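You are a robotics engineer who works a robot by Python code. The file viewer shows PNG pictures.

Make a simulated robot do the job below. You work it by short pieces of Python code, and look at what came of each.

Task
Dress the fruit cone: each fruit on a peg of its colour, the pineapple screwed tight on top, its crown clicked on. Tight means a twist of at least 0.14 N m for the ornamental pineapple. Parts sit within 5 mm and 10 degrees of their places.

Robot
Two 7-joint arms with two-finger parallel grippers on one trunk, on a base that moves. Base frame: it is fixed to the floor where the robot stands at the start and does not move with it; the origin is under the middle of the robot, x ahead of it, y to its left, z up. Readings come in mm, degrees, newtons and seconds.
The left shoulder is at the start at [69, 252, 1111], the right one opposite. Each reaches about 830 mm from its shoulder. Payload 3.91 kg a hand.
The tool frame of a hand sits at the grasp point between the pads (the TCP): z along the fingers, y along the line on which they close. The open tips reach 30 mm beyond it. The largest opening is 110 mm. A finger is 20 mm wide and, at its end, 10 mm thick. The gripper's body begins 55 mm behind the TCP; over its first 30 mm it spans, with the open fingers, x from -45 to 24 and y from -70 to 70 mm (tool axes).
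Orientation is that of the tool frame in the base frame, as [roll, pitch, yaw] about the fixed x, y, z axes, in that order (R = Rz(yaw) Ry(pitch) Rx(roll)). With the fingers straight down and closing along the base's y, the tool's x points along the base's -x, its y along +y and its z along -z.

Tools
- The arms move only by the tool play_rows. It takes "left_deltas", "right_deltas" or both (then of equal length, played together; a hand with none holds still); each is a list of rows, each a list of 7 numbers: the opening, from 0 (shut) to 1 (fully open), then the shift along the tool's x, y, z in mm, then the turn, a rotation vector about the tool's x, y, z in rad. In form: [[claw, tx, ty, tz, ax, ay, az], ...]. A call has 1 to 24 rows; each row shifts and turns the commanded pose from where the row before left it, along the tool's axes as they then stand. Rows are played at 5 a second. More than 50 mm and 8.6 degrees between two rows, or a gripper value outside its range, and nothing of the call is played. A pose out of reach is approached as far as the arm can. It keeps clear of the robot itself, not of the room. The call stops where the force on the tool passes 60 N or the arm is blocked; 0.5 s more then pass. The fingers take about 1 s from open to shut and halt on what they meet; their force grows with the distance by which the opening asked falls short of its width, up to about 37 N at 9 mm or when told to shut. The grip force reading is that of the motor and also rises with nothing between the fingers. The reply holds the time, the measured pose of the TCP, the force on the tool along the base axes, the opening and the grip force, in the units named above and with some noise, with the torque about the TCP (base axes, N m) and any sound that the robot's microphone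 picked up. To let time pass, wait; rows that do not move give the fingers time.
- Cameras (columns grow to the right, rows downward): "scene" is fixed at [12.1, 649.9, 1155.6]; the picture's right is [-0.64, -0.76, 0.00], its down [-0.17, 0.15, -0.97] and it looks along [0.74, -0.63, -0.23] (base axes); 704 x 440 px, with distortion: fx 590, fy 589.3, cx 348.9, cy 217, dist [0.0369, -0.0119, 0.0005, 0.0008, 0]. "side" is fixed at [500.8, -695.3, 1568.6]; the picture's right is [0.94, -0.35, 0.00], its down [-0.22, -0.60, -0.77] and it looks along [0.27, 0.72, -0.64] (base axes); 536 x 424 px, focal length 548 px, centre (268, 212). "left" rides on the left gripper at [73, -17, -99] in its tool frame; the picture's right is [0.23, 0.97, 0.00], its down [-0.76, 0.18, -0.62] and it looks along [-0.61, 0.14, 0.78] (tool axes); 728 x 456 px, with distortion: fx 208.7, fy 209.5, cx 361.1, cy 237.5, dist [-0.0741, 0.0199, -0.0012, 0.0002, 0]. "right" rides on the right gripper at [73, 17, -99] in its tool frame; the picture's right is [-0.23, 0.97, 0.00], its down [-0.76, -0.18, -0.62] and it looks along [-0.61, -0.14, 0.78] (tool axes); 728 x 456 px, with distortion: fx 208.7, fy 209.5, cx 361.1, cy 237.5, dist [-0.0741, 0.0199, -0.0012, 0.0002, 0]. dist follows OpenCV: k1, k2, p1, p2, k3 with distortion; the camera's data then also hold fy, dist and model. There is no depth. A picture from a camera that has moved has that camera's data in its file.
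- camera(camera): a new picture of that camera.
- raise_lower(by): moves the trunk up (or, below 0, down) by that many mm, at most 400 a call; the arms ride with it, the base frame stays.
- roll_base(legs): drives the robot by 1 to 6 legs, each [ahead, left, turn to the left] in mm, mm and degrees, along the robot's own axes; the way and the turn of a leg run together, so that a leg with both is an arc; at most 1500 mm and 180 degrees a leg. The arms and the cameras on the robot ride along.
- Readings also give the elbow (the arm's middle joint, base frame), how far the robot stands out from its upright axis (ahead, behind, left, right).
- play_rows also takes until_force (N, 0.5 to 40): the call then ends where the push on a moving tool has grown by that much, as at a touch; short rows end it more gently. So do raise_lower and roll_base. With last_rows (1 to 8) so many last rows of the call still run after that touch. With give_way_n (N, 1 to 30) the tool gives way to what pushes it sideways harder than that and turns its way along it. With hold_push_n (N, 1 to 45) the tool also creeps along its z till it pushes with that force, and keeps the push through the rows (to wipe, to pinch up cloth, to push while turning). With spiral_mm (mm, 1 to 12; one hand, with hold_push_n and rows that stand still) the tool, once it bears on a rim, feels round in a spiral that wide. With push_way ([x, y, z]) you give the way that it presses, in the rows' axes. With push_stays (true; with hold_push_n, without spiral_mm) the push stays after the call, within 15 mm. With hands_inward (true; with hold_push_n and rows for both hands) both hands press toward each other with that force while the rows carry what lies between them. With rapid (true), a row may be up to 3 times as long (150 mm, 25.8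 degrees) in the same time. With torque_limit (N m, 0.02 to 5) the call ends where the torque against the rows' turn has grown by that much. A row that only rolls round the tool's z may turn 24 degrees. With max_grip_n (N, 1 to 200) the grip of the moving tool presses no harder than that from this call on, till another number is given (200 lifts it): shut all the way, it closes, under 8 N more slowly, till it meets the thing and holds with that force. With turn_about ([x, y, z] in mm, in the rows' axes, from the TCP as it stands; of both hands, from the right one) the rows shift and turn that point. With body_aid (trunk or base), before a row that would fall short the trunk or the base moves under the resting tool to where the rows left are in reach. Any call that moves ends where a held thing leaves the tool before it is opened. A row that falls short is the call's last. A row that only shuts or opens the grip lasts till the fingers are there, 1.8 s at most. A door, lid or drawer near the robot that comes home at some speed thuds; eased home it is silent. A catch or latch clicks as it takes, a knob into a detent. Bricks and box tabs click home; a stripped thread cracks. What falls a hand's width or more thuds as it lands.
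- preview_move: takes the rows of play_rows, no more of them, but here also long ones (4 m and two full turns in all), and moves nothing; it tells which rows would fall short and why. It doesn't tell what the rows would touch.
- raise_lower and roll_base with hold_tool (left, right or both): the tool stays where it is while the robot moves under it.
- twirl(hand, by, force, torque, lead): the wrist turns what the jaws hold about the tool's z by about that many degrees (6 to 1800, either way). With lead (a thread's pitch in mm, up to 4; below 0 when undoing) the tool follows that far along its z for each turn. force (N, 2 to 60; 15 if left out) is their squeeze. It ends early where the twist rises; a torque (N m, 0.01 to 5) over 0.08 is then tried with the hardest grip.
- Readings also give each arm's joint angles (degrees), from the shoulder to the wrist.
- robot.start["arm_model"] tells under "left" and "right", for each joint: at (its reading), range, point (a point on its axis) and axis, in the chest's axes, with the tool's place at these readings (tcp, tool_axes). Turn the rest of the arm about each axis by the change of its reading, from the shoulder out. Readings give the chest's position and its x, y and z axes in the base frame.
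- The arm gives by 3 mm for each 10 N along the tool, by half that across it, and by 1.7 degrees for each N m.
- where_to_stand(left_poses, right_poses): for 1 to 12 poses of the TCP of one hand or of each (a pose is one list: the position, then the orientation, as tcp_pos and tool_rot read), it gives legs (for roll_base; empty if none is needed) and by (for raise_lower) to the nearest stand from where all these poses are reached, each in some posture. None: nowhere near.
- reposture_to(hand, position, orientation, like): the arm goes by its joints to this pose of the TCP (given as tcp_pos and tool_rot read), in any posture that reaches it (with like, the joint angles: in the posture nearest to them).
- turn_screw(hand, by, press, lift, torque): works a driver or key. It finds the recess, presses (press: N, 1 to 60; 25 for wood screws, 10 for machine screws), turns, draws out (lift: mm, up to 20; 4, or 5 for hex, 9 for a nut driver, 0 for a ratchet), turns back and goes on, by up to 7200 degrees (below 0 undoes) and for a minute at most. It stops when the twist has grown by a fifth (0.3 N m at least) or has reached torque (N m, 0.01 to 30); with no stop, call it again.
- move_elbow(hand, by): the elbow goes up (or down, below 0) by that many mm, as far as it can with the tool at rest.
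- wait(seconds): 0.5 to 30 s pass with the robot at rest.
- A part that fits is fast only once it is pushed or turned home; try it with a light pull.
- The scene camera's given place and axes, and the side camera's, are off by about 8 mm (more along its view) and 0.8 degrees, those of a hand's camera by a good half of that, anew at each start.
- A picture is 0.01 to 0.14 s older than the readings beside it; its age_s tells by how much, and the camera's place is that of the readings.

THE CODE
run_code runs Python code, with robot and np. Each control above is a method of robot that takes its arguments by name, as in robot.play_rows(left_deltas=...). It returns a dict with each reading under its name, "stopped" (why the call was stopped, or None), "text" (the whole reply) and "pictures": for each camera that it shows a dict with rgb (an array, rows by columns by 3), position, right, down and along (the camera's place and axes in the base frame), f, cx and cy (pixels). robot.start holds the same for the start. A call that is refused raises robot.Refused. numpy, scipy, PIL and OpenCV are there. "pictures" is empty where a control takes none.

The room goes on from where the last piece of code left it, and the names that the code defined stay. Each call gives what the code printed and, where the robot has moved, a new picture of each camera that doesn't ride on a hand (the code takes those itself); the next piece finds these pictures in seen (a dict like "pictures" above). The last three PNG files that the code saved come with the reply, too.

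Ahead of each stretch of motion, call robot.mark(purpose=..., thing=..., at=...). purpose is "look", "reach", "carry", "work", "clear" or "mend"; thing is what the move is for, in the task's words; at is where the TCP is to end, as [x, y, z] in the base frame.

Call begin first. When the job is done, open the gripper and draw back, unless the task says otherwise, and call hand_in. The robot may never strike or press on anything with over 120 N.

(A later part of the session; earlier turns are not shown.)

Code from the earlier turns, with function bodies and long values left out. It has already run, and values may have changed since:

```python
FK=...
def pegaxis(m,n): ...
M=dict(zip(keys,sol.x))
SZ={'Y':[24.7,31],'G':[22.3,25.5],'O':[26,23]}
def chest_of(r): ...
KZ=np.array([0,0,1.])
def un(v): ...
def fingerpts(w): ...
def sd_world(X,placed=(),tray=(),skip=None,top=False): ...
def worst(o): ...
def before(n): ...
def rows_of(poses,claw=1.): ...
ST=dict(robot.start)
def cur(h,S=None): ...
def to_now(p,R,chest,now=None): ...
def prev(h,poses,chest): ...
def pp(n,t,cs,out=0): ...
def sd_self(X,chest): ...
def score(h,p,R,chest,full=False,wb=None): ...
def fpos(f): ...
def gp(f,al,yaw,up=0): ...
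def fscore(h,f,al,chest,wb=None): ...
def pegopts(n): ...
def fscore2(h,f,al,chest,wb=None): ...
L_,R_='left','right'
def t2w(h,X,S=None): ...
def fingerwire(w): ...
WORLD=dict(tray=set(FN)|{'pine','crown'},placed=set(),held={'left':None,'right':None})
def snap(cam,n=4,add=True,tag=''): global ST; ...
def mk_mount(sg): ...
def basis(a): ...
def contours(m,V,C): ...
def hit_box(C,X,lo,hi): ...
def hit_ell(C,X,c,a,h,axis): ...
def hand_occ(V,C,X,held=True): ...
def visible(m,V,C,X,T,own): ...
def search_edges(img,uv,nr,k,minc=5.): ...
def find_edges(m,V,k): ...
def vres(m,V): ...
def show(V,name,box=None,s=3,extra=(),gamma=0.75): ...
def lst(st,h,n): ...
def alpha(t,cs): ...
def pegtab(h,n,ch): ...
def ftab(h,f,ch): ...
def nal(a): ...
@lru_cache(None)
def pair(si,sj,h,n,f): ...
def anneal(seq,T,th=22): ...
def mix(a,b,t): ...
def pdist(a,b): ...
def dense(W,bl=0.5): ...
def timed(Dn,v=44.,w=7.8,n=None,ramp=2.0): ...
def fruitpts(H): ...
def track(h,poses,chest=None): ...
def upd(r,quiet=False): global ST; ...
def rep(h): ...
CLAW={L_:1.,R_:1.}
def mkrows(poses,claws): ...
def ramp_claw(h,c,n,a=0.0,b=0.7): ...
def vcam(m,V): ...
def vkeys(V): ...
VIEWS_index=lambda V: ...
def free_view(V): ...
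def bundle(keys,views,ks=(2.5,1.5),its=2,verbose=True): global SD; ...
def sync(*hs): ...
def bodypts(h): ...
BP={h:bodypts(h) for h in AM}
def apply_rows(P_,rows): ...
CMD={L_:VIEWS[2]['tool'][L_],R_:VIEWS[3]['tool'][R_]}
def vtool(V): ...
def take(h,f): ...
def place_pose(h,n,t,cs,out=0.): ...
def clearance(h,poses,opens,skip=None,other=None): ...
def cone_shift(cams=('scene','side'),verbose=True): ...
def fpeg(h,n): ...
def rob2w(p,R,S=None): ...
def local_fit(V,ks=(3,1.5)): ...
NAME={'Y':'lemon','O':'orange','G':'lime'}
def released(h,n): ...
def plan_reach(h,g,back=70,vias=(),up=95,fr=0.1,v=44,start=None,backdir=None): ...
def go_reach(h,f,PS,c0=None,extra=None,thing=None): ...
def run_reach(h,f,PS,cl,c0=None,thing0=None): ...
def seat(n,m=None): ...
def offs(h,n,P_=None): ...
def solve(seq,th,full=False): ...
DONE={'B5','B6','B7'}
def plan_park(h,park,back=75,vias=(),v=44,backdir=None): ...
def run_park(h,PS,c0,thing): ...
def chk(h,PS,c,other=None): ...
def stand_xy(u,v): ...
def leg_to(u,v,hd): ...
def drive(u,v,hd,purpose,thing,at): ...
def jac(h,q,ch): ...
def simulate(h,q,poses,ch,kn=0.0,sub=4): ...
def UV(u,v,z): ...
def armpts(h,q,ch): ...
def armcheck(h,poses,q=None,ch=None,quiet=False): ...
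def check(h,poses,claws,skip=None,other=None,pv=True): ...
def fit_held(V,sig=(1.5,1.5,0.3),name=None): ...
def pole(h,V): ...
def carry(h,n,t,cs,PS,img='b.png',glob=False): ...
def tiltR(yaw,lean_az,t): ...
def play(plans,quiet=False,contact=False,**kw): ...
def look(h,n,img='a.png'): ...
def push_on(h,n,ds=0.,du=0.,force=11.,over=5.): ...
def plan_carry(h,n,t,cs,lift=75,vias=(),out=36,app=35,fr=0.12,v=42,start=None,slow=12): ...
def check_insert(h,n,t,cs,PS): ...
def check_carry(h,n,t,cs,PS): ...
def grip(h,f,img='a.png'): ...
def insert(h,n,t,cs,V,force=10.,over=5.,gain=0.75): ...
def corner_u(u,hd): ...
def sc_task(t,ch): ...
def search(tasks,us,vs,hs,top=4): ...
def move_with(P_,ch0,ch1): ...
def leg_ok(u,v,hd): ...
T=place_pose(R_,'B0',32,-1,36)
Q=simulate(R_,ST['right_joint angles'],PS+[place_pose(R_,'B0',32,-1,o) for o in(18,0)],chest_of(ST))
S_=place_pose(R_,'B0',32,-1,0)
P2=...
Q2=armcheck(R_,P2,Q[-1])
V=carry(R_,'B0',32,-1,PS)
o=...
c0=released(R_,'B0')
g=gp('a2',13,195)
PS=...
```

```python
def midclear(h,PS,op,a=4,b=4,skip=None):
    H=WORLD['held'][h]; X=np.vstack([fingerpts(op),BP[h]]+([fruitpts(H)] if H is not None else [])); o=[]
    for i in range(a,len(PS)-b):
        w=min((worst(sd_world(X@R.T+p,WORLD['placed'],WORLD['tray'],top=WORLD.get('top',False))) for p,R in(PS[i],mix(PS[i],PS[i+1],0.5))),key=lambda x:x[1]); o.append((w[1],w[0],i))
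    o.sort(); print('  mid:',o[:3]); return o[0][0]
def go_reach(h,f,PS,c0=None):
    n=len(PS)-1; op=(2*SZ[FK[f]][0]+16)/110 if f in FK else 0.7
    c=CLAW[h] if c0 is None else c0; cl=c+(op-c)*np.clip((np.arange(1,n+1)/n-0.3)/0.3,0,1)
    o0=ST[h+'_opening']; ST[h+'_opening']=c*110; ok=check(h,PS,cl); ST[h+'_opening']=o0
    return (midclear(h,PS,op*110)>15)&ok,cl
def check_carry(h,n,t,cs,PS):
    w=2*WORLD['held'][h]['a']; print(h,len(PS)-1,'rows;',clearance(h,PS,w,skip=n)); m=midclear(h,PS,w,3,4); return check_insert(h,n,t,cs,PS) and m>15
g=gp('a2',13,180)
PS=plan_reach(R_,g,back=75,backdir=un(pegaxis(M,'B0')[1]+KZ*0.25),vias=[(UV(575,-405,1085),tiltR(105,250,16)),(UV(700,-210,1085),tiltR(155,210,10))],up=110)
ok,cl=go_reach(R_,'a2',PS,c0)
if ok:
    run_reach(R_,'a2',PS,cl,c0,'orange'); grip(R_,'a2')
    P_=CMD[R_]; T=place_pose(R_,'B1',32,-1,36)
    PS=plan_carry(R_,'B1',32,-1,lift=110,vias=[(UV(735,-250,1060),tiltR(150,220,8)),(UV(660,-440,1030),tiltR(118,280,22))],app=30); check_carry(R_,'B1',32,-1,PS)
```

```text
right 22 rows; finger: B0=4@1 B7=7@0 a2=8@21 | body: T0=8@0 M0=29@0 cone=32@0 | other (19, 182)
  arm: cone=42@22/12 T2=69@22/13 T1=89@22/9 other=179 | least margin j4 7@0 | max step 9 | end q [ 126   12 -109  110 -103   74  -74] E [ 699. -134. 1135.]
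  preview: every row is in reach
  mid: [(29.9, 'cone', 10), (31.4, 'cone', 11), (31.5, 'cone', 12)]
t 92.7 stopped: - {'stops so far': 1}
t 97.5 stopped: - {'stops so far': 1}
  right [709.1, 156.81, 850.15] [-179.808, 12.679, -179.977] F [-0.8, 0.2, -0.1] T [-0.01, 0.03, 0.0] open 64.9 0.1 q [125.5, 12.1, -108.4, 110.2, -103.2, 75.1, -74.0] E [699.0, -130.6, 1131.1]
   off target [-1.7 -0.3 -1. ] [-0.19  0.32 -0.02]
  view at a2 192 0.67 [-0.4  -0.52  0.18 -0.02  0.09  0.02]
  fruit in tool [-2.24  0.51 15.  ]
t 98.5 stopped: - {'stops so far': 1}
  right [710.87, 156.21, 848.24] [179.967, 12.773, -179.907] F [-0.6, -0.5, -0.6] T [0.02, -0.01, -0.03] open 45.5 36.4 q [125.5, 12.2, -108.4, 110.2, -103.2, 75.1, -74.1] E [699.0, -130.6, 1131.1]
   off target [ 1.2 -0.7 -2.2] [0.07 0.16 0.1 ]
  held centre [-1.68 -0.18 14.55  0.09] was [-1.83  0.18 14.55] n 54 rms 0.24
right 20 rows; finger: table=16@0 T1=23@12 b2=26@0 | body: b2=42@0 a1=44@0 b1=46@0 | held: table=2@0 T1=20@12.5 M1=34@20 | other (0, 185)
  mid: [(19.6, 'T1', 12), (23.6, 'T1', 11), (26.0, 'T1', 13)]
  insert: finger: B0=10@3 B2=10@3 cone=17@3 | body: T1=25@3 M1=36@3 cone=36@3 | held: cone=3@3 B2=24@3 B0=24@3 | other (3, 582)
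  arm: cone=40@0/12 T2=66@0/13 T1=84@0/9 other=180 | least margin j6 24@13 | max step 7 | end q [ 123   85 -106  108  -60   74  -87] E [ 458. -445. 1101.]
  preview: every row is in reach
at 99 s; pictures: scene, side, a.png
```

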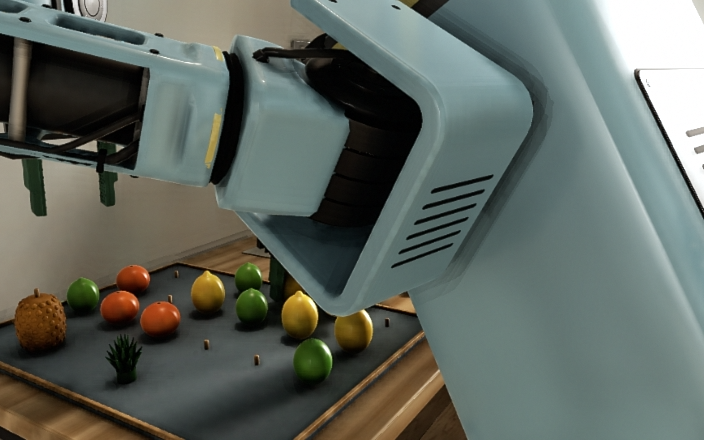

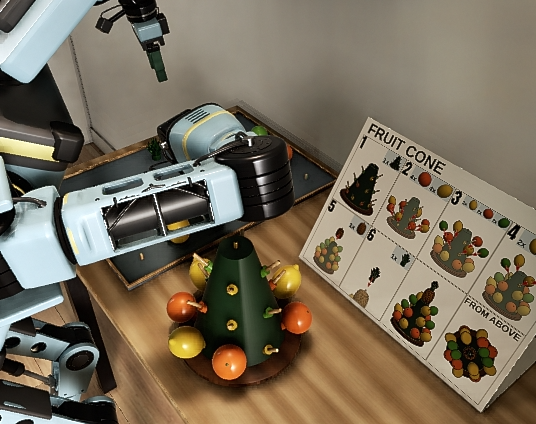

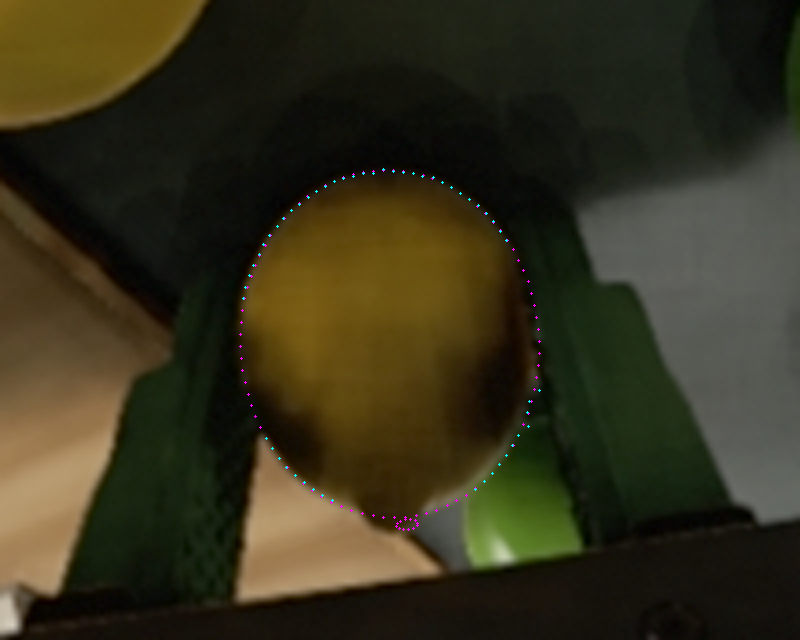

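```python
PS=plan_carry(R_,'B1',32,-1,lift=110,vias=[(UV(745,-260,1070),tiltR(150,220,8)),(UV(670,-455,1040),tiltR(118,280,22))],app=30)
def place(h,n,t,cs,PS,glob=False):
    V=carry(h,n,t,cs,PS,glob=glob); o=offs(h,n,vtool(V))
    if not(abs(o['side'])<4 and abs(o['up'])<4 and o['out']>29): print(o); raise RuntimeError('off the peg line')
    o=insert(h,n,t,cs,V); return o
if check_carry(R_,'B1',32,-1,PS): o=place(R_,'B1',32,-1,PS)
```

```text
right 20 rows; finger: table=16@0 b2=26@0 B1=30@20 | body: b2=42@0 a1=44@0 b1=46@0 | held: table=2@0 M1=34@20 cone=35@20 | other (3, 185)
  mid: [(37.7, 'T1', 12), (37.8, 'B1', 16), (38.0, 'T1', 11)]
  insert: finger: B0=10@3 B2=10@3 cone=17@3 | body: T1=25@3 M1=36@3 cone=36@3 | held: cone=3@3 B2=24@3 B0=24@3 | other (3, 582)
  arm: cone=40@0/12 T2=66@0/13 T1=84@0/9 other=179 | least margin j6 22@13 | max step 6 | end q [ 123   85 -106  108  -60   74  -87] E [ 458. -445. 1101.]
  preview: every row is in reach
t 103.0 stopped: - {'stops so far': 1}
  right [711.63, -252.53, 899.96] [179.899, -32.407, 107.668] F [0.0, -0.6, -1.3] T [-0.01, 0.0, 0.01] open 45.5 36.1 q [119.5, 85.5, -98.3, 104.2, -59.3, 80.0, -88.9] E [447.6, -444.8, 1102.0]
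   off target [-0.   0.4 -0.1] [-0.02 -0.13  0.04]
  view pre B1 80 0.31 [ 0.39  0.54 -0.25 -0.03  0.02  0.03]
  held centre [-1.23 -0.64 14.58 -0.18] was [-1.76  0.   14.55] n 59 rms 0.56
  before {'side': 0.13, 'up': 0.23, 'out': 36.24, 'tilt': 0.13} {'side': -0.24, 'up': 0.54, 'out': 35.58, 'tilt': 0.08}
t 105.6 stopped: stopped in row 9 (right hand): the force on the tool changed by as much as  {'stops so far': 1}
  right [704.46, -229.08, 874.58] [-179.576, -32.476, 107.768] F [-2.6, -1.1, 1.3] T [-0.06, 0.1, 0.11] open 45.5 36.4 q [116.2, 84.3, -99.2, 107.5, -60.9, 74.7, -87.0] E [460.0, -444.2, 1097.6]
   off target [ 1.7 -4.   3.9] [-0.09  0.34  0.41]
   {'side': -0.46, 'up': -0.15, 'out': 0.3, 'tilt': 0.53} {'Fside': -2.8, 'Fup': 0.7, 'Fout': 1.1}
at 106 s; pictures: scene, side, b.png
```

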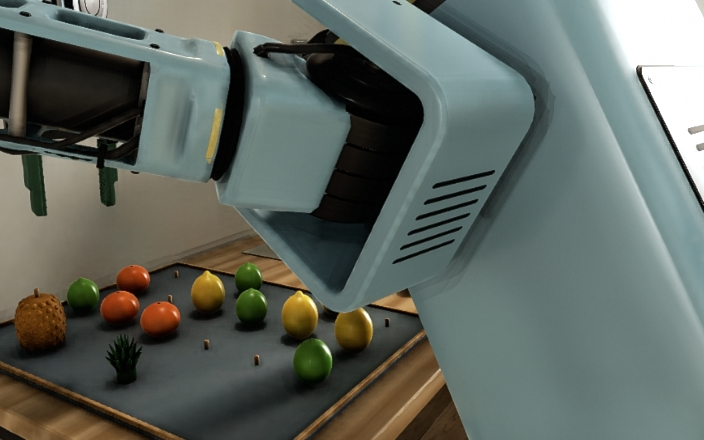

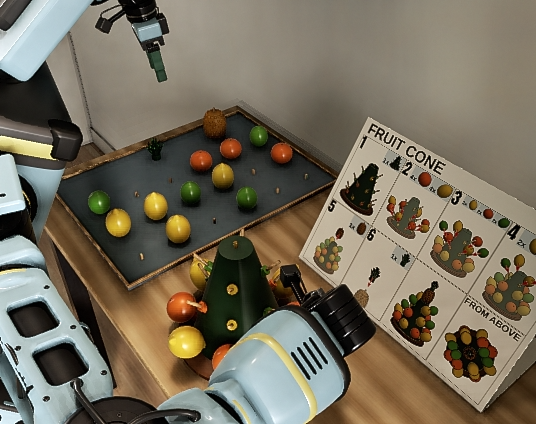

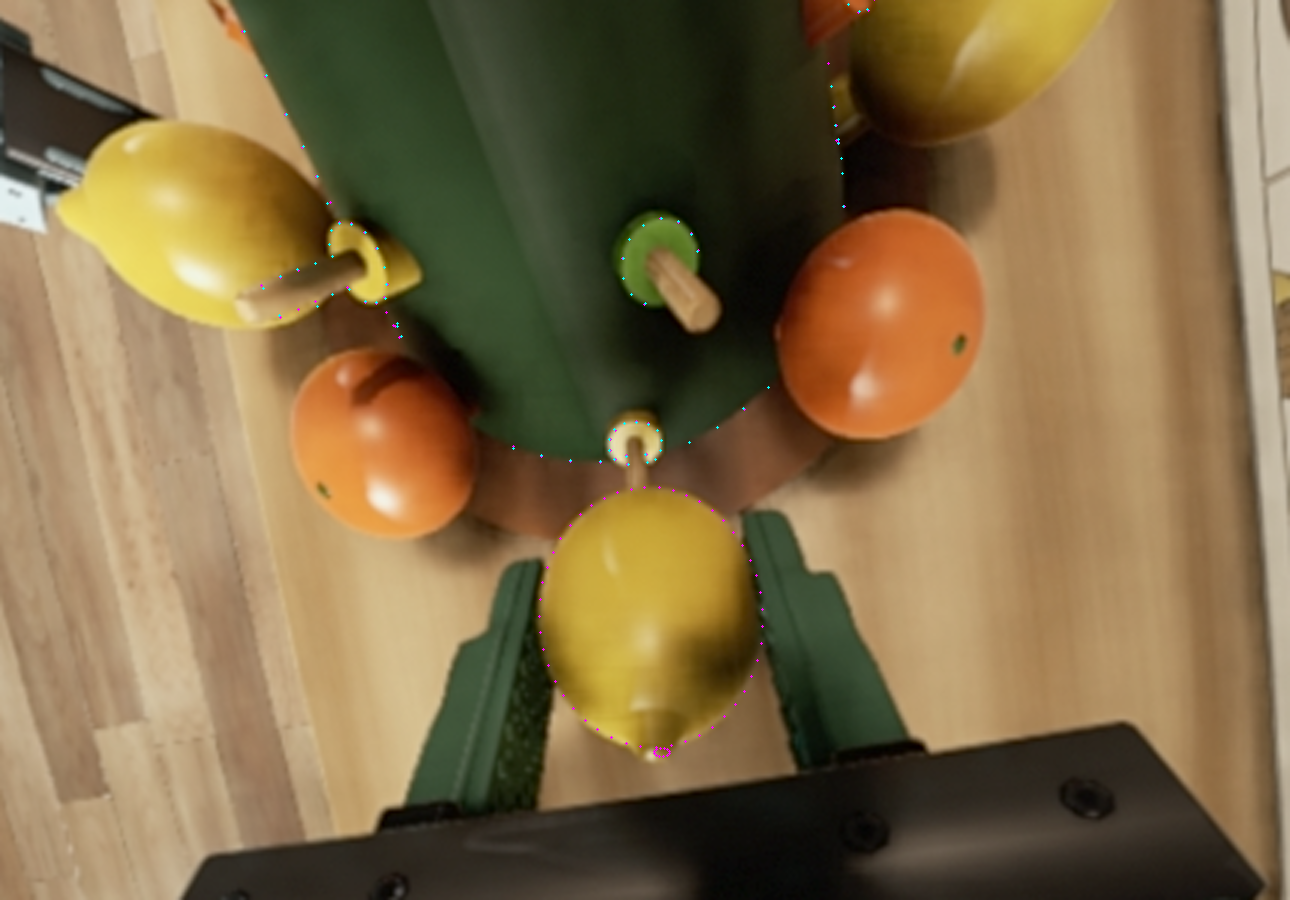

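```python
c0=released(R_,'B1'); DONE.add('B1')
parkR=(UV(650,-500,1040),tiltR(135,280,12))
PR=plan_park(R_,parkR,back=60,backdir=un(pegaxis(M,'B1')[1]+KZ*0.3))
okr=chk(R_,PR,c0)
g=gp('b5',0,185); PL=plan_reach(L_,g,back=0,up=120); okl,cl=go_reach(L_,'b5',PL)
```

```text
right 8 rows; finger: B1=4@0 B0=6@0 B2=6@0 | body: T1=25@0 M1=36@0 cone=37@0 | other (0, 582)
  arm: B1=116@0/19 M1=117@0/19 T1=120@0/19 other=521 | least margin j6 12@8 | max step 7 | end q [ 134   76  -87   97  -73  103 -105] E [ 500. -429. 1136.]
  preview: every row is in reach
left 11 rows; finger: b5=8@10 table=12@11 c5=18@11 | body: c5=42@11 b5=45@11 c4=80@11 | other (9, 467)
  arm: b5=125@11/19 c5=136@11/19 pine=137@11/14 other=473 | least margin j1 21@0 | max step 14 | end q [ 118    9 -106   42  101  -78   32] E [ 650.  430. 1092.]
  preview: every row is in reach
  mid: [(60.4, 'c5', 7), (82.1, 'c5', 6), (88.9, 'pine', 5)]
at 106 s; pictures: scene, side
```

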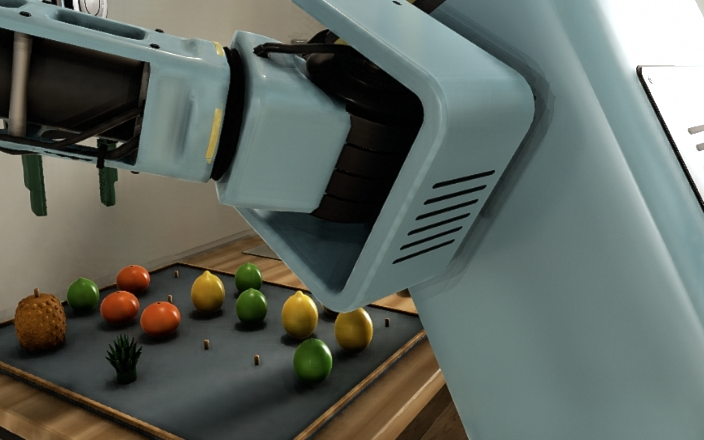

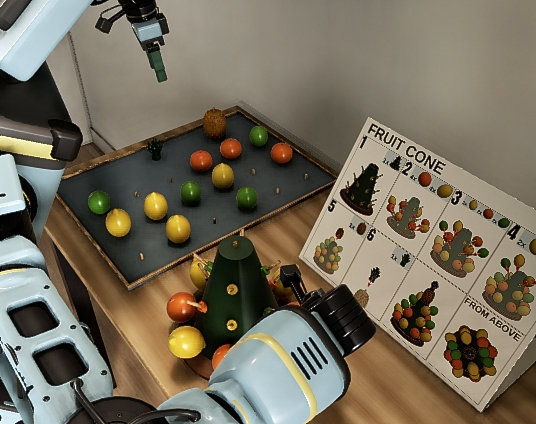

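```python
def run_both(hp,PP,c0,thing0,hr,f,PRc,cl):
    robot.mark(purpose='clear',thing=thing0,at=[float(v) for v in PP[-1][0]]); play({hp:([CMD[hp],CMD[hp]],[c0])},quiet=True,contact=True)
    robot.mark(purpose='reach',thing=NAME[FK[f]] if f in FK else f,at=[float(v) for v in PRc[-1][0]])
    r=play({hp:(PP,c0),hr:(PRc,cl)})
    if r['stopped']: raise RuntimeError('stopped')
PL=plan_reach(L_,g,back=0,up=120,v=36); okl,cl=go_reach(L_,'b5',PL)
if okl and okr:
    run_both(R_,PR,c0,'lemon',L_,'b5',PL,cl); grip(L_,'b5')
    PS=plan_carry(L_,'B4',45,-1,lift=100,vias=[(UV(830,-100,965),tiltR(220,70,18))],app=30); check_carry(L_,'B4',45,-1,PS)
```

```text
left 13 rows; finger: b5=8@13 table=12@13 c5=18@13 | body: c5=42@13 b5=45@13 c4=80@13 | other (10, 467)
  arm: b5=125@13/19 c5=136@13/19 pine=137@13/14 other=473 | least margin j1 21@0 | max step 11 | end q [ 118    9 -106   42  101  -78   32] E [ 650.  430. 1092.]
  preview: every row is in reach
  mid: [(50.3, 'c5', 9), (69.0, 'c5', 8), (86.5, 'c5', 7)]
t 106.2 stopped: - {'stops so far': 1}
t 109.3 stopped: - {'stops so far': 1}
  right [769.73, -284.72, 1040.68] [173.056, -9.892, 135.741] F [0.3, -0.4, -0.2] T [0.01, 0.04, 0.02] open 57.5 0.1 q [130.4, 76.1, -83.4, 96.7, -73.2, 103.3, -105.3] E [501.7, -428.7, 1131.8]
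   off target [0.9 0.7 0.7] [0.06 0.07 0.15]
  left [931.4, 319.05, 844.34] [-179.903, 0.329, -175.184] F [-0.3, -0.2, 0.7] T [0.03, -0.02, 0.03] open 67.9 0.1 q [117.2, 9.1, -104.6, 42.4, 99.8, -78.3, 32.1] E [651.0, 431.5, 1088.3]
   off target [-0.5  1.4 -0.3] [-0.07 -0.34 -0.18]
  view at b5 98 0.25 [ 0.01  0.98  0.71 -0.09 -0.04  0.07]
  fruit in tool [ 1.08 -1.69 15.86]
t 110.3 stopped: - {'stops so far': 1}
  left [931.31, 316.15, 845.31] [179.887, 0.021, -174.876] F [0.7, -0.5, 0.2] T [0.0, -0.02, -0.01] open 49.0 37.0 q [117.3, 8.8, -104.5, 42.3, 99.6, -78.6, 32.7] E [652.5, 431.4, 1089.0]
   off target [ 0.7 -0.6  0.9] [0.13 0.06 0.16]
  held centre [ 1.4   0.22 16.09  0.02] was [-0.18  0.1  16.06] n 71 rms 0.1
left 16 rows; finger: table=11@0 c5=26@0 B3=26@16 | body: c5=42@0 leaflet=53@16 T2=67@16 | held: table=2@0 M3=26@16 cone=34@16 | other (16, 210)
  mid: [(36.0, 'B4', 12), (51.6, 'c5', 3), (61.4, 'a3', 8)]
  insert: finger: B3=10@3 B5=10@3 cone=14@3 | body: T2=31@3 M3=44@3 leaflet=52@2 | held: cone=3@3 M3=21@3 B5=24@3 | other (3, 190)
  arm: leaflet=98@19/19 a3=100@19/16 b3=103@19/14 other=279 | least margin j2 20@19 | max step 12 | end q [109  -3 -96  71 122 -56 117] E [ 649.  361. 1049.]
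  preview: every row is in reach
at 110 s; pictures: scene, side, a.png
```

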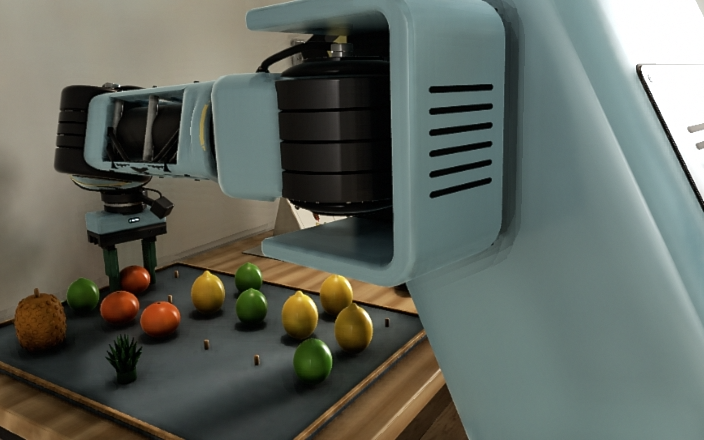

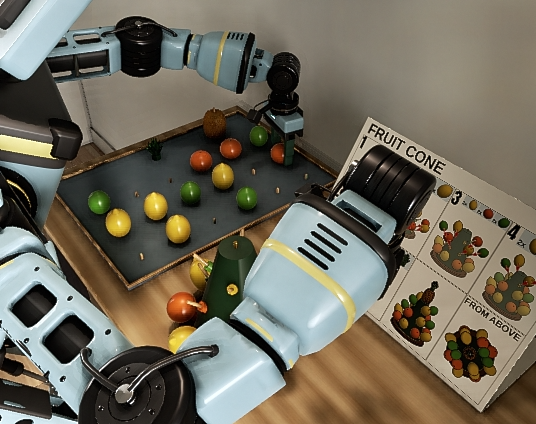

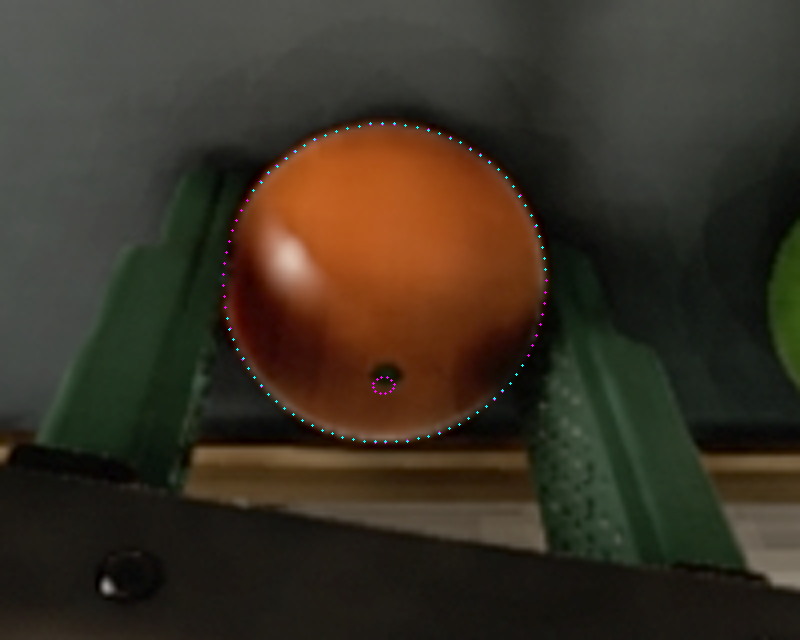

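```python
WORLD['held'][L_]['c']=np.array([1.3,0.15,16.08])
PS=plan_carry(L_,'B4',45,-1,lift=100,vias=[(UV(830,-100,965),tiltR(220,70,18))],app=30,v=38)
o=place(L_,'B4',45,-1,PS,glob=True)
```

```text
t 114.2 stopped: - {'stops so far': 1}
  left [736.42, -9.72, 894.96] [179.77, -45.026, -117.291] F [0.4, -1.0, -0.7] T [0.01, -0.02, 0.03] open 49.0 36.7 q [112.8, 0.0, -95.2, 71.7, 125.5, -57.9, 115.6] E [653.3, 380.9, 1066.8]
   off target [ 3.  -0.6  2.4] [0.04 0.14 0.02]
{'cx': 671.77, 'cy': -127.27, 'phi': -117.5, 'el': 44.89, 'zB': 841.01, 'zM': 901.94, 'zT': 962.96, 'zY': 835.91, 'left0': -2.73, 'left1': 2.45, 'left2': -0.58, 'left3': -0.23, 'left4': 0.03, 'left5': 0.15} [-0.48 -0.17  0.26 -0.   -0.06 -0.03]
  held centre [ 0.94 -0.06 16.08 -0.11] was [ 1.3   0.15 16.08] n 72 rms 0.28
  before {'side': -3.63, 'up': 0.12, 'out': 37.73, 'tilt': 0.12} {'side': -3.0, 'up': 0.31, 'out': 38.05, 'tilt': 0.15}
t 117.0 stopped: stopped in row 10 (left hand): the force on the tool changed by as much as  {'stops so far': 1}
  left [721.15, -31.8, 867.78] [179.63, -45.015, -117.204] F [-4.0, 2.8, 1.9] T [0.0, 0.07, -0.04] open 49.0 36.7 q [110.0, -3.2, -96.4, 70.4, 123.2, -55.3, 116.4] E [654.0, 359.8, 1052.9]
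   off target [2.1 3.1 4.1] [0.09 0.2  0.  ]
   {'side': 0.4, 'up': -0.16, 'out': -0.01, 'tilt': 0.18} {'Fside': 4.8, 'Fup': 0.9, 'Fout': 1.8}
at 117 s; pictures: scene, side, b.png
```

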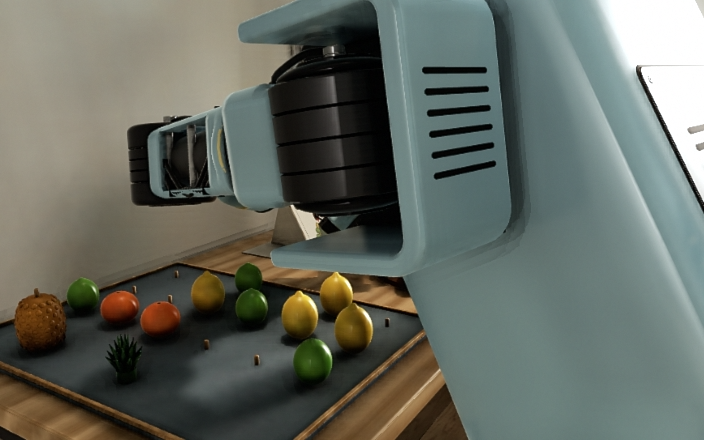

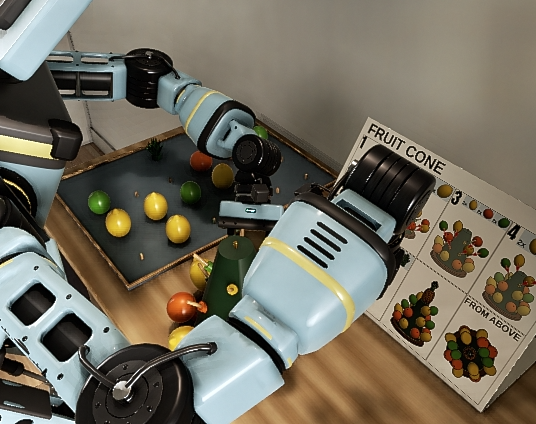

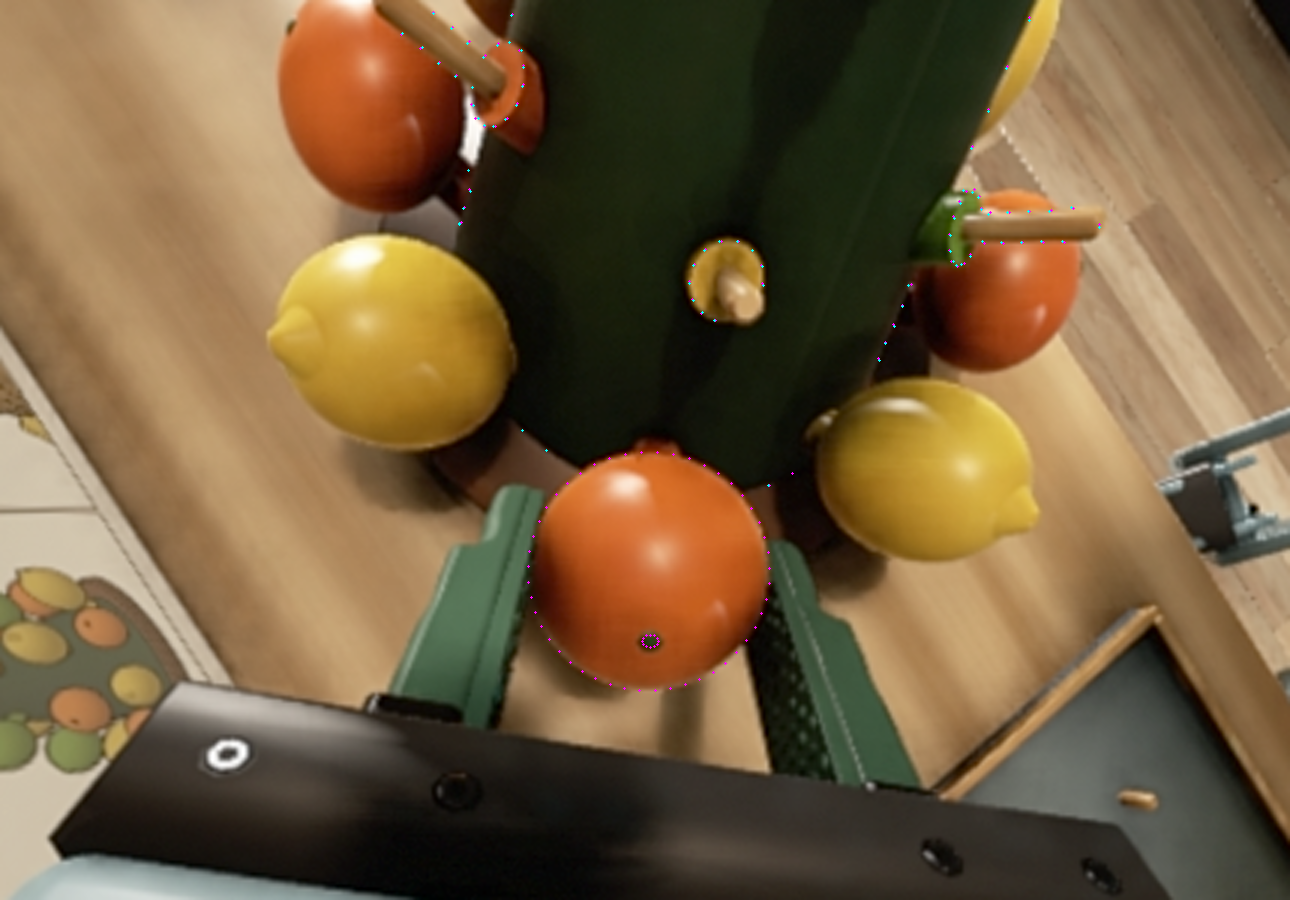

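```python
c0=released(L_,'B4'); DONE.add('B4')
g=gp('b3',0,220); PS=plan_reach(L_,g,back=85,vias=[],up=125,fr=0.15,v=40); ok,cl=go_reach(L_,'b3',PS,c0)
if ok:
    run_reach(L_,'b3',PS,cl,c0,'orange'); grip(L_,'b3')
    PS=plan_carry(L_,'M3',45,-1,lift=105,app=35,fr=0.2,v=38); check_carry(L_,'M3',45,-1,PS)
```

```text
left 13 rows; finger: B4=4@0 B5=6@0 B3=7@0 | body: T2=32@0 b3=38@13 M3=45@0 | other (0, 190)
  arm: leaflet=96@0/19 a3=100@0/16 b3=104@0/14 other=279 | least margin j2 20@0 | max step 7 | end q [ 127   25 -112   98   95  -71  106] E [ 623.  522. 1139.]
  preview: every row is in reach
  mid: [(39.9, 'b3', 9), (58.5, 'b3', 8), (65.0, 'B4', 4)]
t 117.7 stopped: - {'stops so far': 1}
t 120.8 stopped: - {'stops so far': 1}
  left [769.28, 266.03, 851.17] [-179.94, 0.11, -140.071] F [0.4, -0.3, 0.5] T [0.0, -0.03, 0.0] open 65.2 0.0 q [126.3, 24.7, -111.2, 97.6, 94.3, -71.1, 105.8] E [624.8, 519.4, 1137.5]
   off target [ 0.  -1.7 -0.7] [ 0.02 -0.12 -0.07]
  view at b3 123 0.26 [-0.37  0.13 -0.62  0.03 -0.02 -0.1 ]
  fruit in tool [-1.26  1.83 15.78]
t 121.8 stopped: - {'stops so far': 1}
  left [768.52, 268.85, 852.19] [-179.827, -0.007, -139.945] F [0.6, 0.7, 0.0] T [-0.02, 0.02, -0.02] open 46.3 37.7 q [126.3, 25.1, -111.2, 97.8, 94.1, -71.1, 105.6] E [623.5, 520.0, 1137.7]
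   off target [-0.5  0.   0.8] [-0.14 -0.08  0.07]
  held centre [-0.62  0.19 15.87  0.22] was [ 0.04 -0.1  15.91] n 72 rms 0.15
left 14 rows; finger: table=18@0 c3=25@0 a3=29@0 | body: a3=48@0 c3=52@0 b2=65@0 | held: table=1@0 T2=29@14 cone=35@14 | other (14, 177)
  mid: [(33.3, 'M3', 10), (50.5, 'a3', 3), (58.4, 'a3', 4)]
  insert: finger: cone=20@3 M3=21@3 B4=31@3 | body: T2=49@3 cone=69@3 M3=70@3 | held: cone=3@3 B4=15@3 T2=22@3 | other (3, 163)
  arm: T2=127@17/19 leaflet=128@17/19 b2=140@0/19 other=243 | least margin j2 19@17 | max step 5 | end q [115  -4 -93  73 124 -58 123] E [ 653.  358. 1088.]
  preview: every row is in reach
at 122 s; pictures: scene, side, a.png
```

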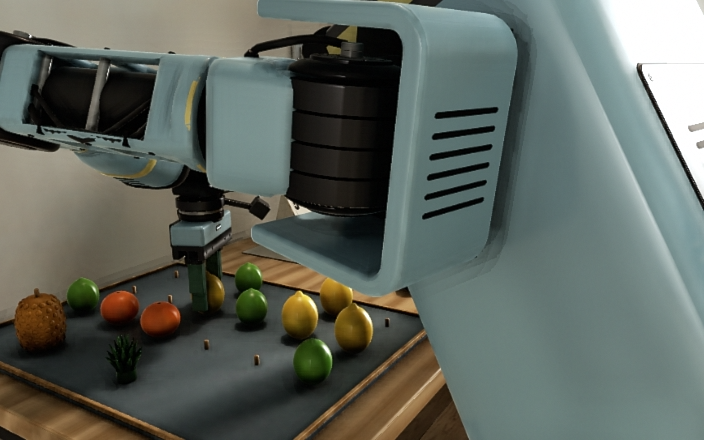

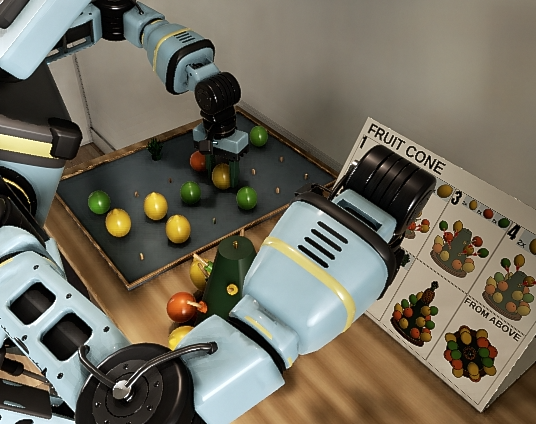

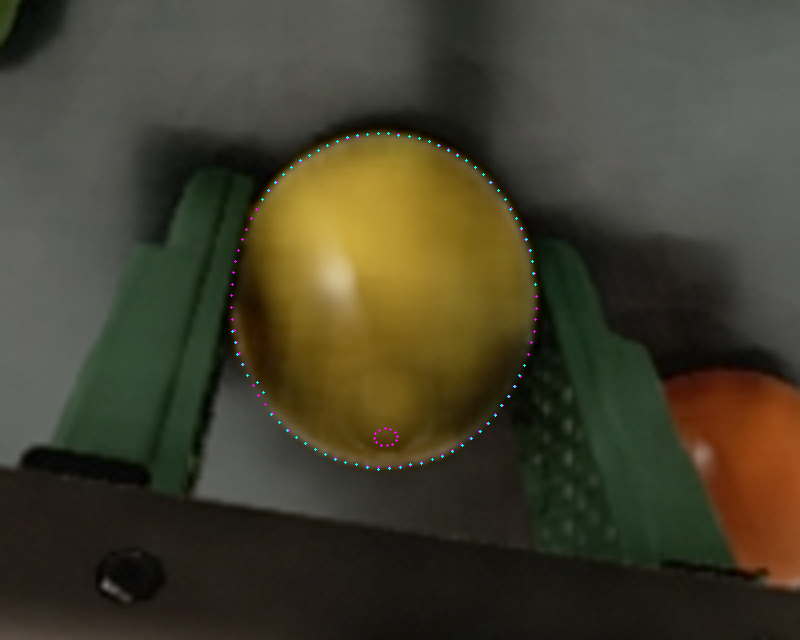

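```python
o=place(L_,'M3',45,-1,PS)
print(pegtab(L_,'M4',chest_of(ST))); lst((298,35,5),L_,'M4')
```

```text
t 124.9 stopped: - {'stops so far': 1}
  left [726.93, -21.63, 959.33] [-179.617, -45.027, -117.788] F [-0.2, 0.5, 0.0] T [0.06, 0.01, 0.0] open 46.2 36.7 q [117.6, -0.3, -90.3, 74.7, 125.1, -60.8, 122.2] E [654.1, 376.8, 1097.8]
   off target [-0.2 -0.7 -0.5] [-0.04 -0.16 -0.13]
  view pre M3 164 0.32 [-0.28  0.11 -1.27  0.   -0.05 -0.04]
  held centre [-0.39  0.07 15.89  0.07] was [-0.29  0.05 15.89] n 73 rms 0.2
  before {'side': -0.73, 'up': 0.63, 'out': 36.25, 'tilt': 0.09} {'side': -0.15, 'up': 0.04, 'out': 35.19, 'tilt': 0.04}
t 127.1 stopped: - {'stops so far': 1}
  left [714.87, -42.72, 934.15] [-179.711, -45.039, -117.874] F [-2.0, 6.8, 6.2] T [0.05, 0.13, -0.16] open 46.2 37.2 q [116.0, -3.8, -92.9, 73.1, 124.5, -57.6, 122.0] E [656.2, 359.0, 1087.9]
   off target [1.6 3.9 4.3] [-0.01 -0.06 -0.25]
   {'side': 0.93, 'up': -0.66, 'out': 0.22, 'tilt': 0.13} {'Fside': 4.9, 'Fup': 0.8, 'Fout': 8.0}
{(22, -1): np.float64(10.62637664560782), (35, -1): np.float64(15.552360714842251), (45, -1): np.float64(18.225966406355685), (20, 1): np.float64(9.783563693525679), (32, 1): np.float64(14.464472699112662), (45, 1): np.float64(18.901053323307906)}
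(298, 35, 5) left M4 (22,-1) 11/15 [ 120  -12  -91  100   74  -74 -128] | (35,-1) 16/20 [ 112   -7  -89  109   55  -74 -123] | (45,-1) 19/20 [ 108   -4  -91  115   41  -71 -119] | (20,1) 10/15 [121 -13 -91  98  76 -75  50] | (32,1) 15/19 [113  -8 -89 107  59 -75  55] | (45,1) 19/20 [108  -4 -91 115  41 -71  61]
at 127 s; pictures: scene, side, b.png
```

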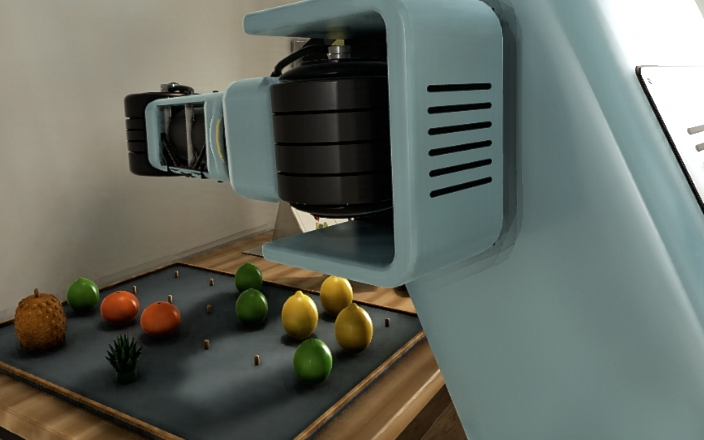

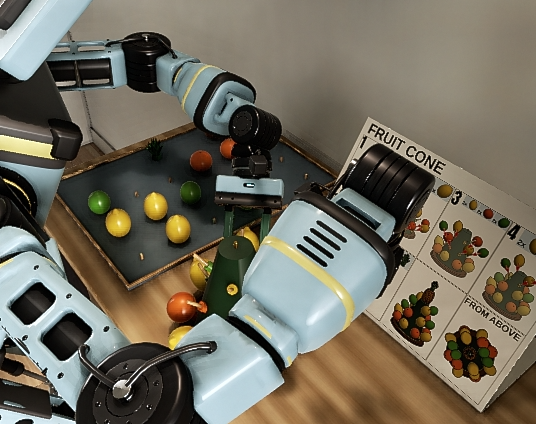

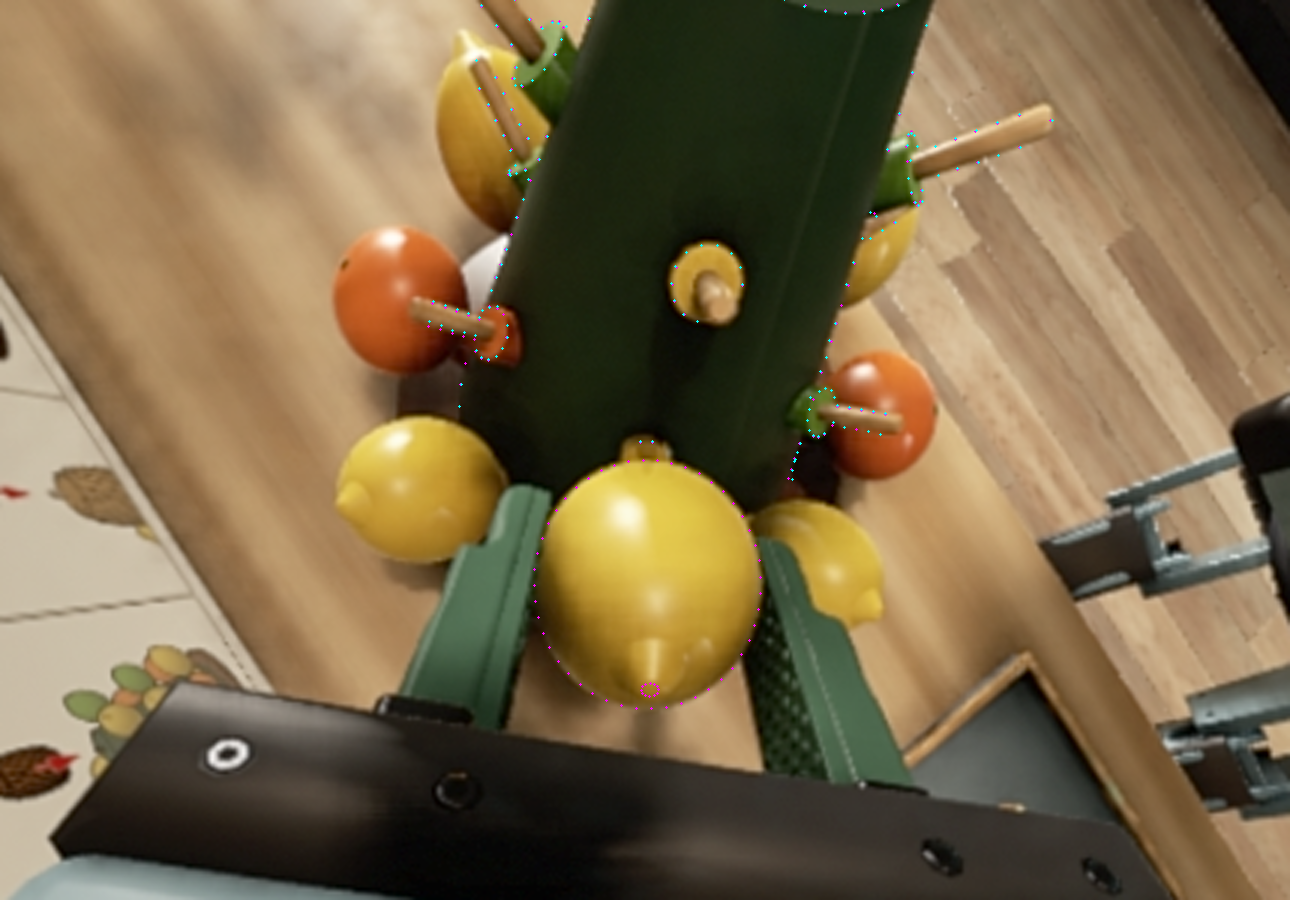

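```python
def ease(h,n):
    """the commanded pose with the remaining push taken off"""
    F=np.array(ST[h+'_contact_force']); c,d=pegaxis(M,n); fo=F@d; P_=CMD[h]; o=offs(h,n,P_)['out']
    return (P_[0]+d*(max(0,-o-0.5) if fo>5 else 0)+(F-fo*d)*0.15*(np.linalg.norm(F-fo*d)>3),P_[1])
def release(h,E_,c0):
    P_=CMD[h]
    if np.linalg.norm(E_[0]-P_[0])>0.5: play({h:([P_,E_,E_],[0,c0])},quiet=True,contact=True)
    else: play({h:([P_,P_],[c0])},quiet=True,contact=True); CMD[h]=P_
def run_reach(h,f,PS,cl,c0=None,thing0=None):
    if c0 is not None:
        robot.mark(purpose='clear',thing=thing0,at=[float(v) for v in PS[3][0]]); release(h,PS[0],c0)
    robot.mark(purpose='reach',thing=NAME[FK[f]] if f in FK else f,at=[float(v) for v in PS[-1][0]])
    r=play({h:([CMD[h]]+PS[1:],cl)})
    if r['stopped']: raise RuntimeError('stopped')
E_=ease(L_,'M3'); c0=released(L_,'M3'); DONE.add('M3')
g=gp('c5',0,175); PS=plan_reach(L_,g,back=75,vias=[(UV(880,0,1010),tiltR(200,70,12))],up=110,fr=0.1,v=40,start=E_); ok,cl=go_reach(L_,'c5',PS,c0)
if ok:
    run_reach(L_,'c5',PS,cl,c0,'lemon'); grip(L_,'c5')
    PS=plan_carry(L_,'M4',45,1,lift=110,vias=[(UV(720,-40,1010),tiltR(140,125,25))],app=30,v=40); check_carry(L_,'M4',45,1,PS)
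```

```text
left 18 rows; finger: M3=3@1 c5=8@17 table=14@18 | body: M3=37@0 c5=42@18 T2=49@0 | other (0, 164)
  arm: pine=104@18/16 M3=117@0/19 c5=122@18/19 other=243 | least margin j2 19@0 | max step 10 | end q [ 118   24 -101   58   95  -79   23] E [ 624.  518. 1092.]
  preview: every row is in reach
  mid: [(40.4, 'c5', 14), (50.9, 'M3', 4), (65.9, 'c5', 13)]
t 127.7 stopped: - {'stops so far': 1}
t 131.6 stopped: - {'stops so far': 1}
  left [905.25, 405.25, 848.12] [179.873, -0.13, 175.263] F [-0.4, 0.6, 0.2] T [0.02, -0.02, 0.03] open 60.5 0.1 q [116.3, 24.3, -99.2, 56.8, 93.5, -80.1, 22.4] E [626.8, 518.2, 1090.8]
   off target [-0.1  2.   0.7] [0.14 0.12 0.26]
  view at c5 62 0.27 [-0.63  0.52  0.17 -0.04 -0.06 -0.01]
  fruit in tool [ 0.48 -1.39 16.95]
t 132.8 stopped: - {'stops so far': 1}
  left [905.78, 402.25, 848.15] [179.851, -0.191, 175.07] F [-0.5, 0.3, 0.2] T [0.0, 0.03, 0.02] open 42.1 36.9 q [116.3, 24.5, -99.1, 57.5, 93.3, -80.1, 22.9] E [623.9, 519.3, 1085.0]
   off target [ 1.1 -1.   0.3] [0.14 0.15 0.02]
  held centre [-0.13  0.42 16.89 -0.06] was [ 0.12  0.07 16.9 ] n 70 rms 0.52
left 20 rows; finger: table=15@0 M4=27@20 B5=37@20 | body: pine=52@0 c4=66@0 T3=79@20 | held: table=1@0 B5=34@20 cone=35@20 | other (20, 253)
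  mid: [(34.4, 'M4', 16), (56.1, 'c4', 3), (59.7, 'M4', 15)]
  insert: finger: cone=16@3 M4=19@3 B5=20@3 | body: T3=44@3 M3=66@3 T2=67@3 | held: cone=3@3 B5=17@3 B6=29@3 | other (3, 244)
  arm: pine=105@0/16 T3=134@23/19 c4=143@0/17 other=189 | least margin j4 16@15 | max step 10 | end q [120  -5 -99 116  44 -62  72] E [ 655.  350. 1112.]
  preview: every row is in reach
at 133 s; pictures: scene, side, a.png
```

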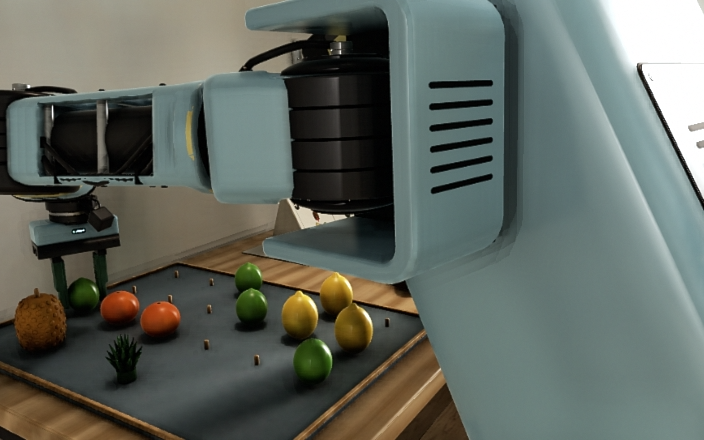

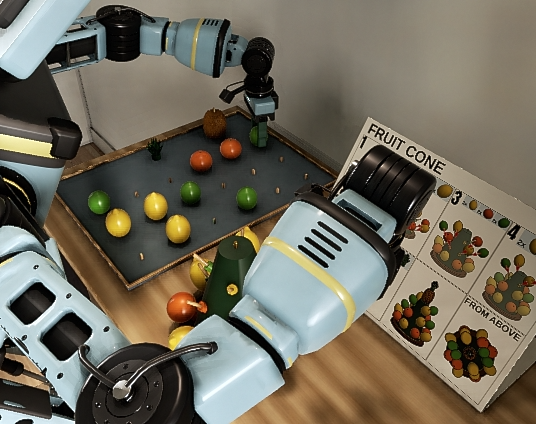

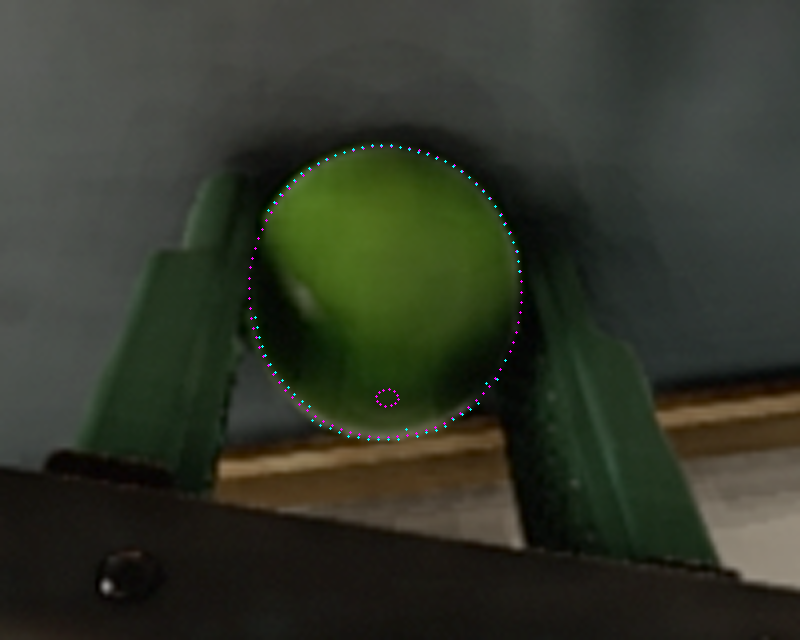

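```python
def insert(h,n,t,cs,V,force=10.,over=5.,gain=0.8):
    act=vtool(V); o=offs(h,n,act); print('  before',o,offs(h,n))
    ps=[CMD[h]]; c,d=pegaxis(M,n); tt=un(np.cross(KZ,d)); w=np.cross(d,tt)
    lat=-gain*((o['side']-(0.4 if h==L_ else 0))*tt+(o['up']+0.3)*w); a=o['out']
    T=place_pose(h,n,t,cs,a); Rn=CMD[h][1]@act[1].T@T[1] if o['tilt']>0.8 else CMD[h][1]
    xs=list(np.linspace(2.5,a+over,max(2,int(np.ceil((a+over-2.5)/5))+1)))
    ps+=[(CMD[h][0]+lat-d*x,Rn) for x in xs]
    r=play({h:(ps,0)},until_force=force,contact=True); o=offs(h,n); print('  ',o,fpeg(h,n)); return o
o=place(L_,'M4',45,1,PS)
```

```text
t 137.2 stopped: - {'stops so far': 1}
  left [609.88, -28.25, 956.88] [179.93, 44.638, 122.541] F [-0.1, -0.1, -0.1] T [0.02, 0.0, 0.0] open 42.1 36.4 q [123.9, -2.1, -96.6, 121.5, 47.5, -63.7, 74.2] E [653.5, 367.5, 1137.3]
   off target [ 1.5  0.  -0.3] [0.26 0.21 0.01]
  view pre M4 43 0.44 [-0.15 -0.26 -0.17  0.04 -0.02  0.02]
  held centre [-0.3   0.05 16.88  0.11] was [-0.    0.24 16.89] n 68 rms 0.28
  before {'side': -0.85, 'up': -0.04, 'out': 35.18, 'tilt': 0.37} {'side': -1.14, 'up': 0.31, 'out': 35.25, 'tilt': 0.33}
t 139.8 stopped: stopped in row 9 (left hand): the force on the tool changed by as much as w {'stops so far': 1}
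  left [621.95, -49.19, 930.84] [179.677, 44.734, 122.55] F [-1.0, 2.1, 0.8] T [0.0, -0.02, -0.02] open 42.1 36.0 q [120.6, -5.1, -99.0, 115.6, 44.4, -61.6, 72.8] E [652.7, 346.3, 1116.0]
   off target [-1.8  3.5  2.4] [ 0.23 -0.04  0.2 ]
   {'side': -0.26, 'up': -1.03, 'out': -0.23, 'tilt': 0.34} {'Fside': -0.3, 'Fup': -1.1, 'Fout': 2.2}
at 140 s; pictures: scene, side, b.png
```

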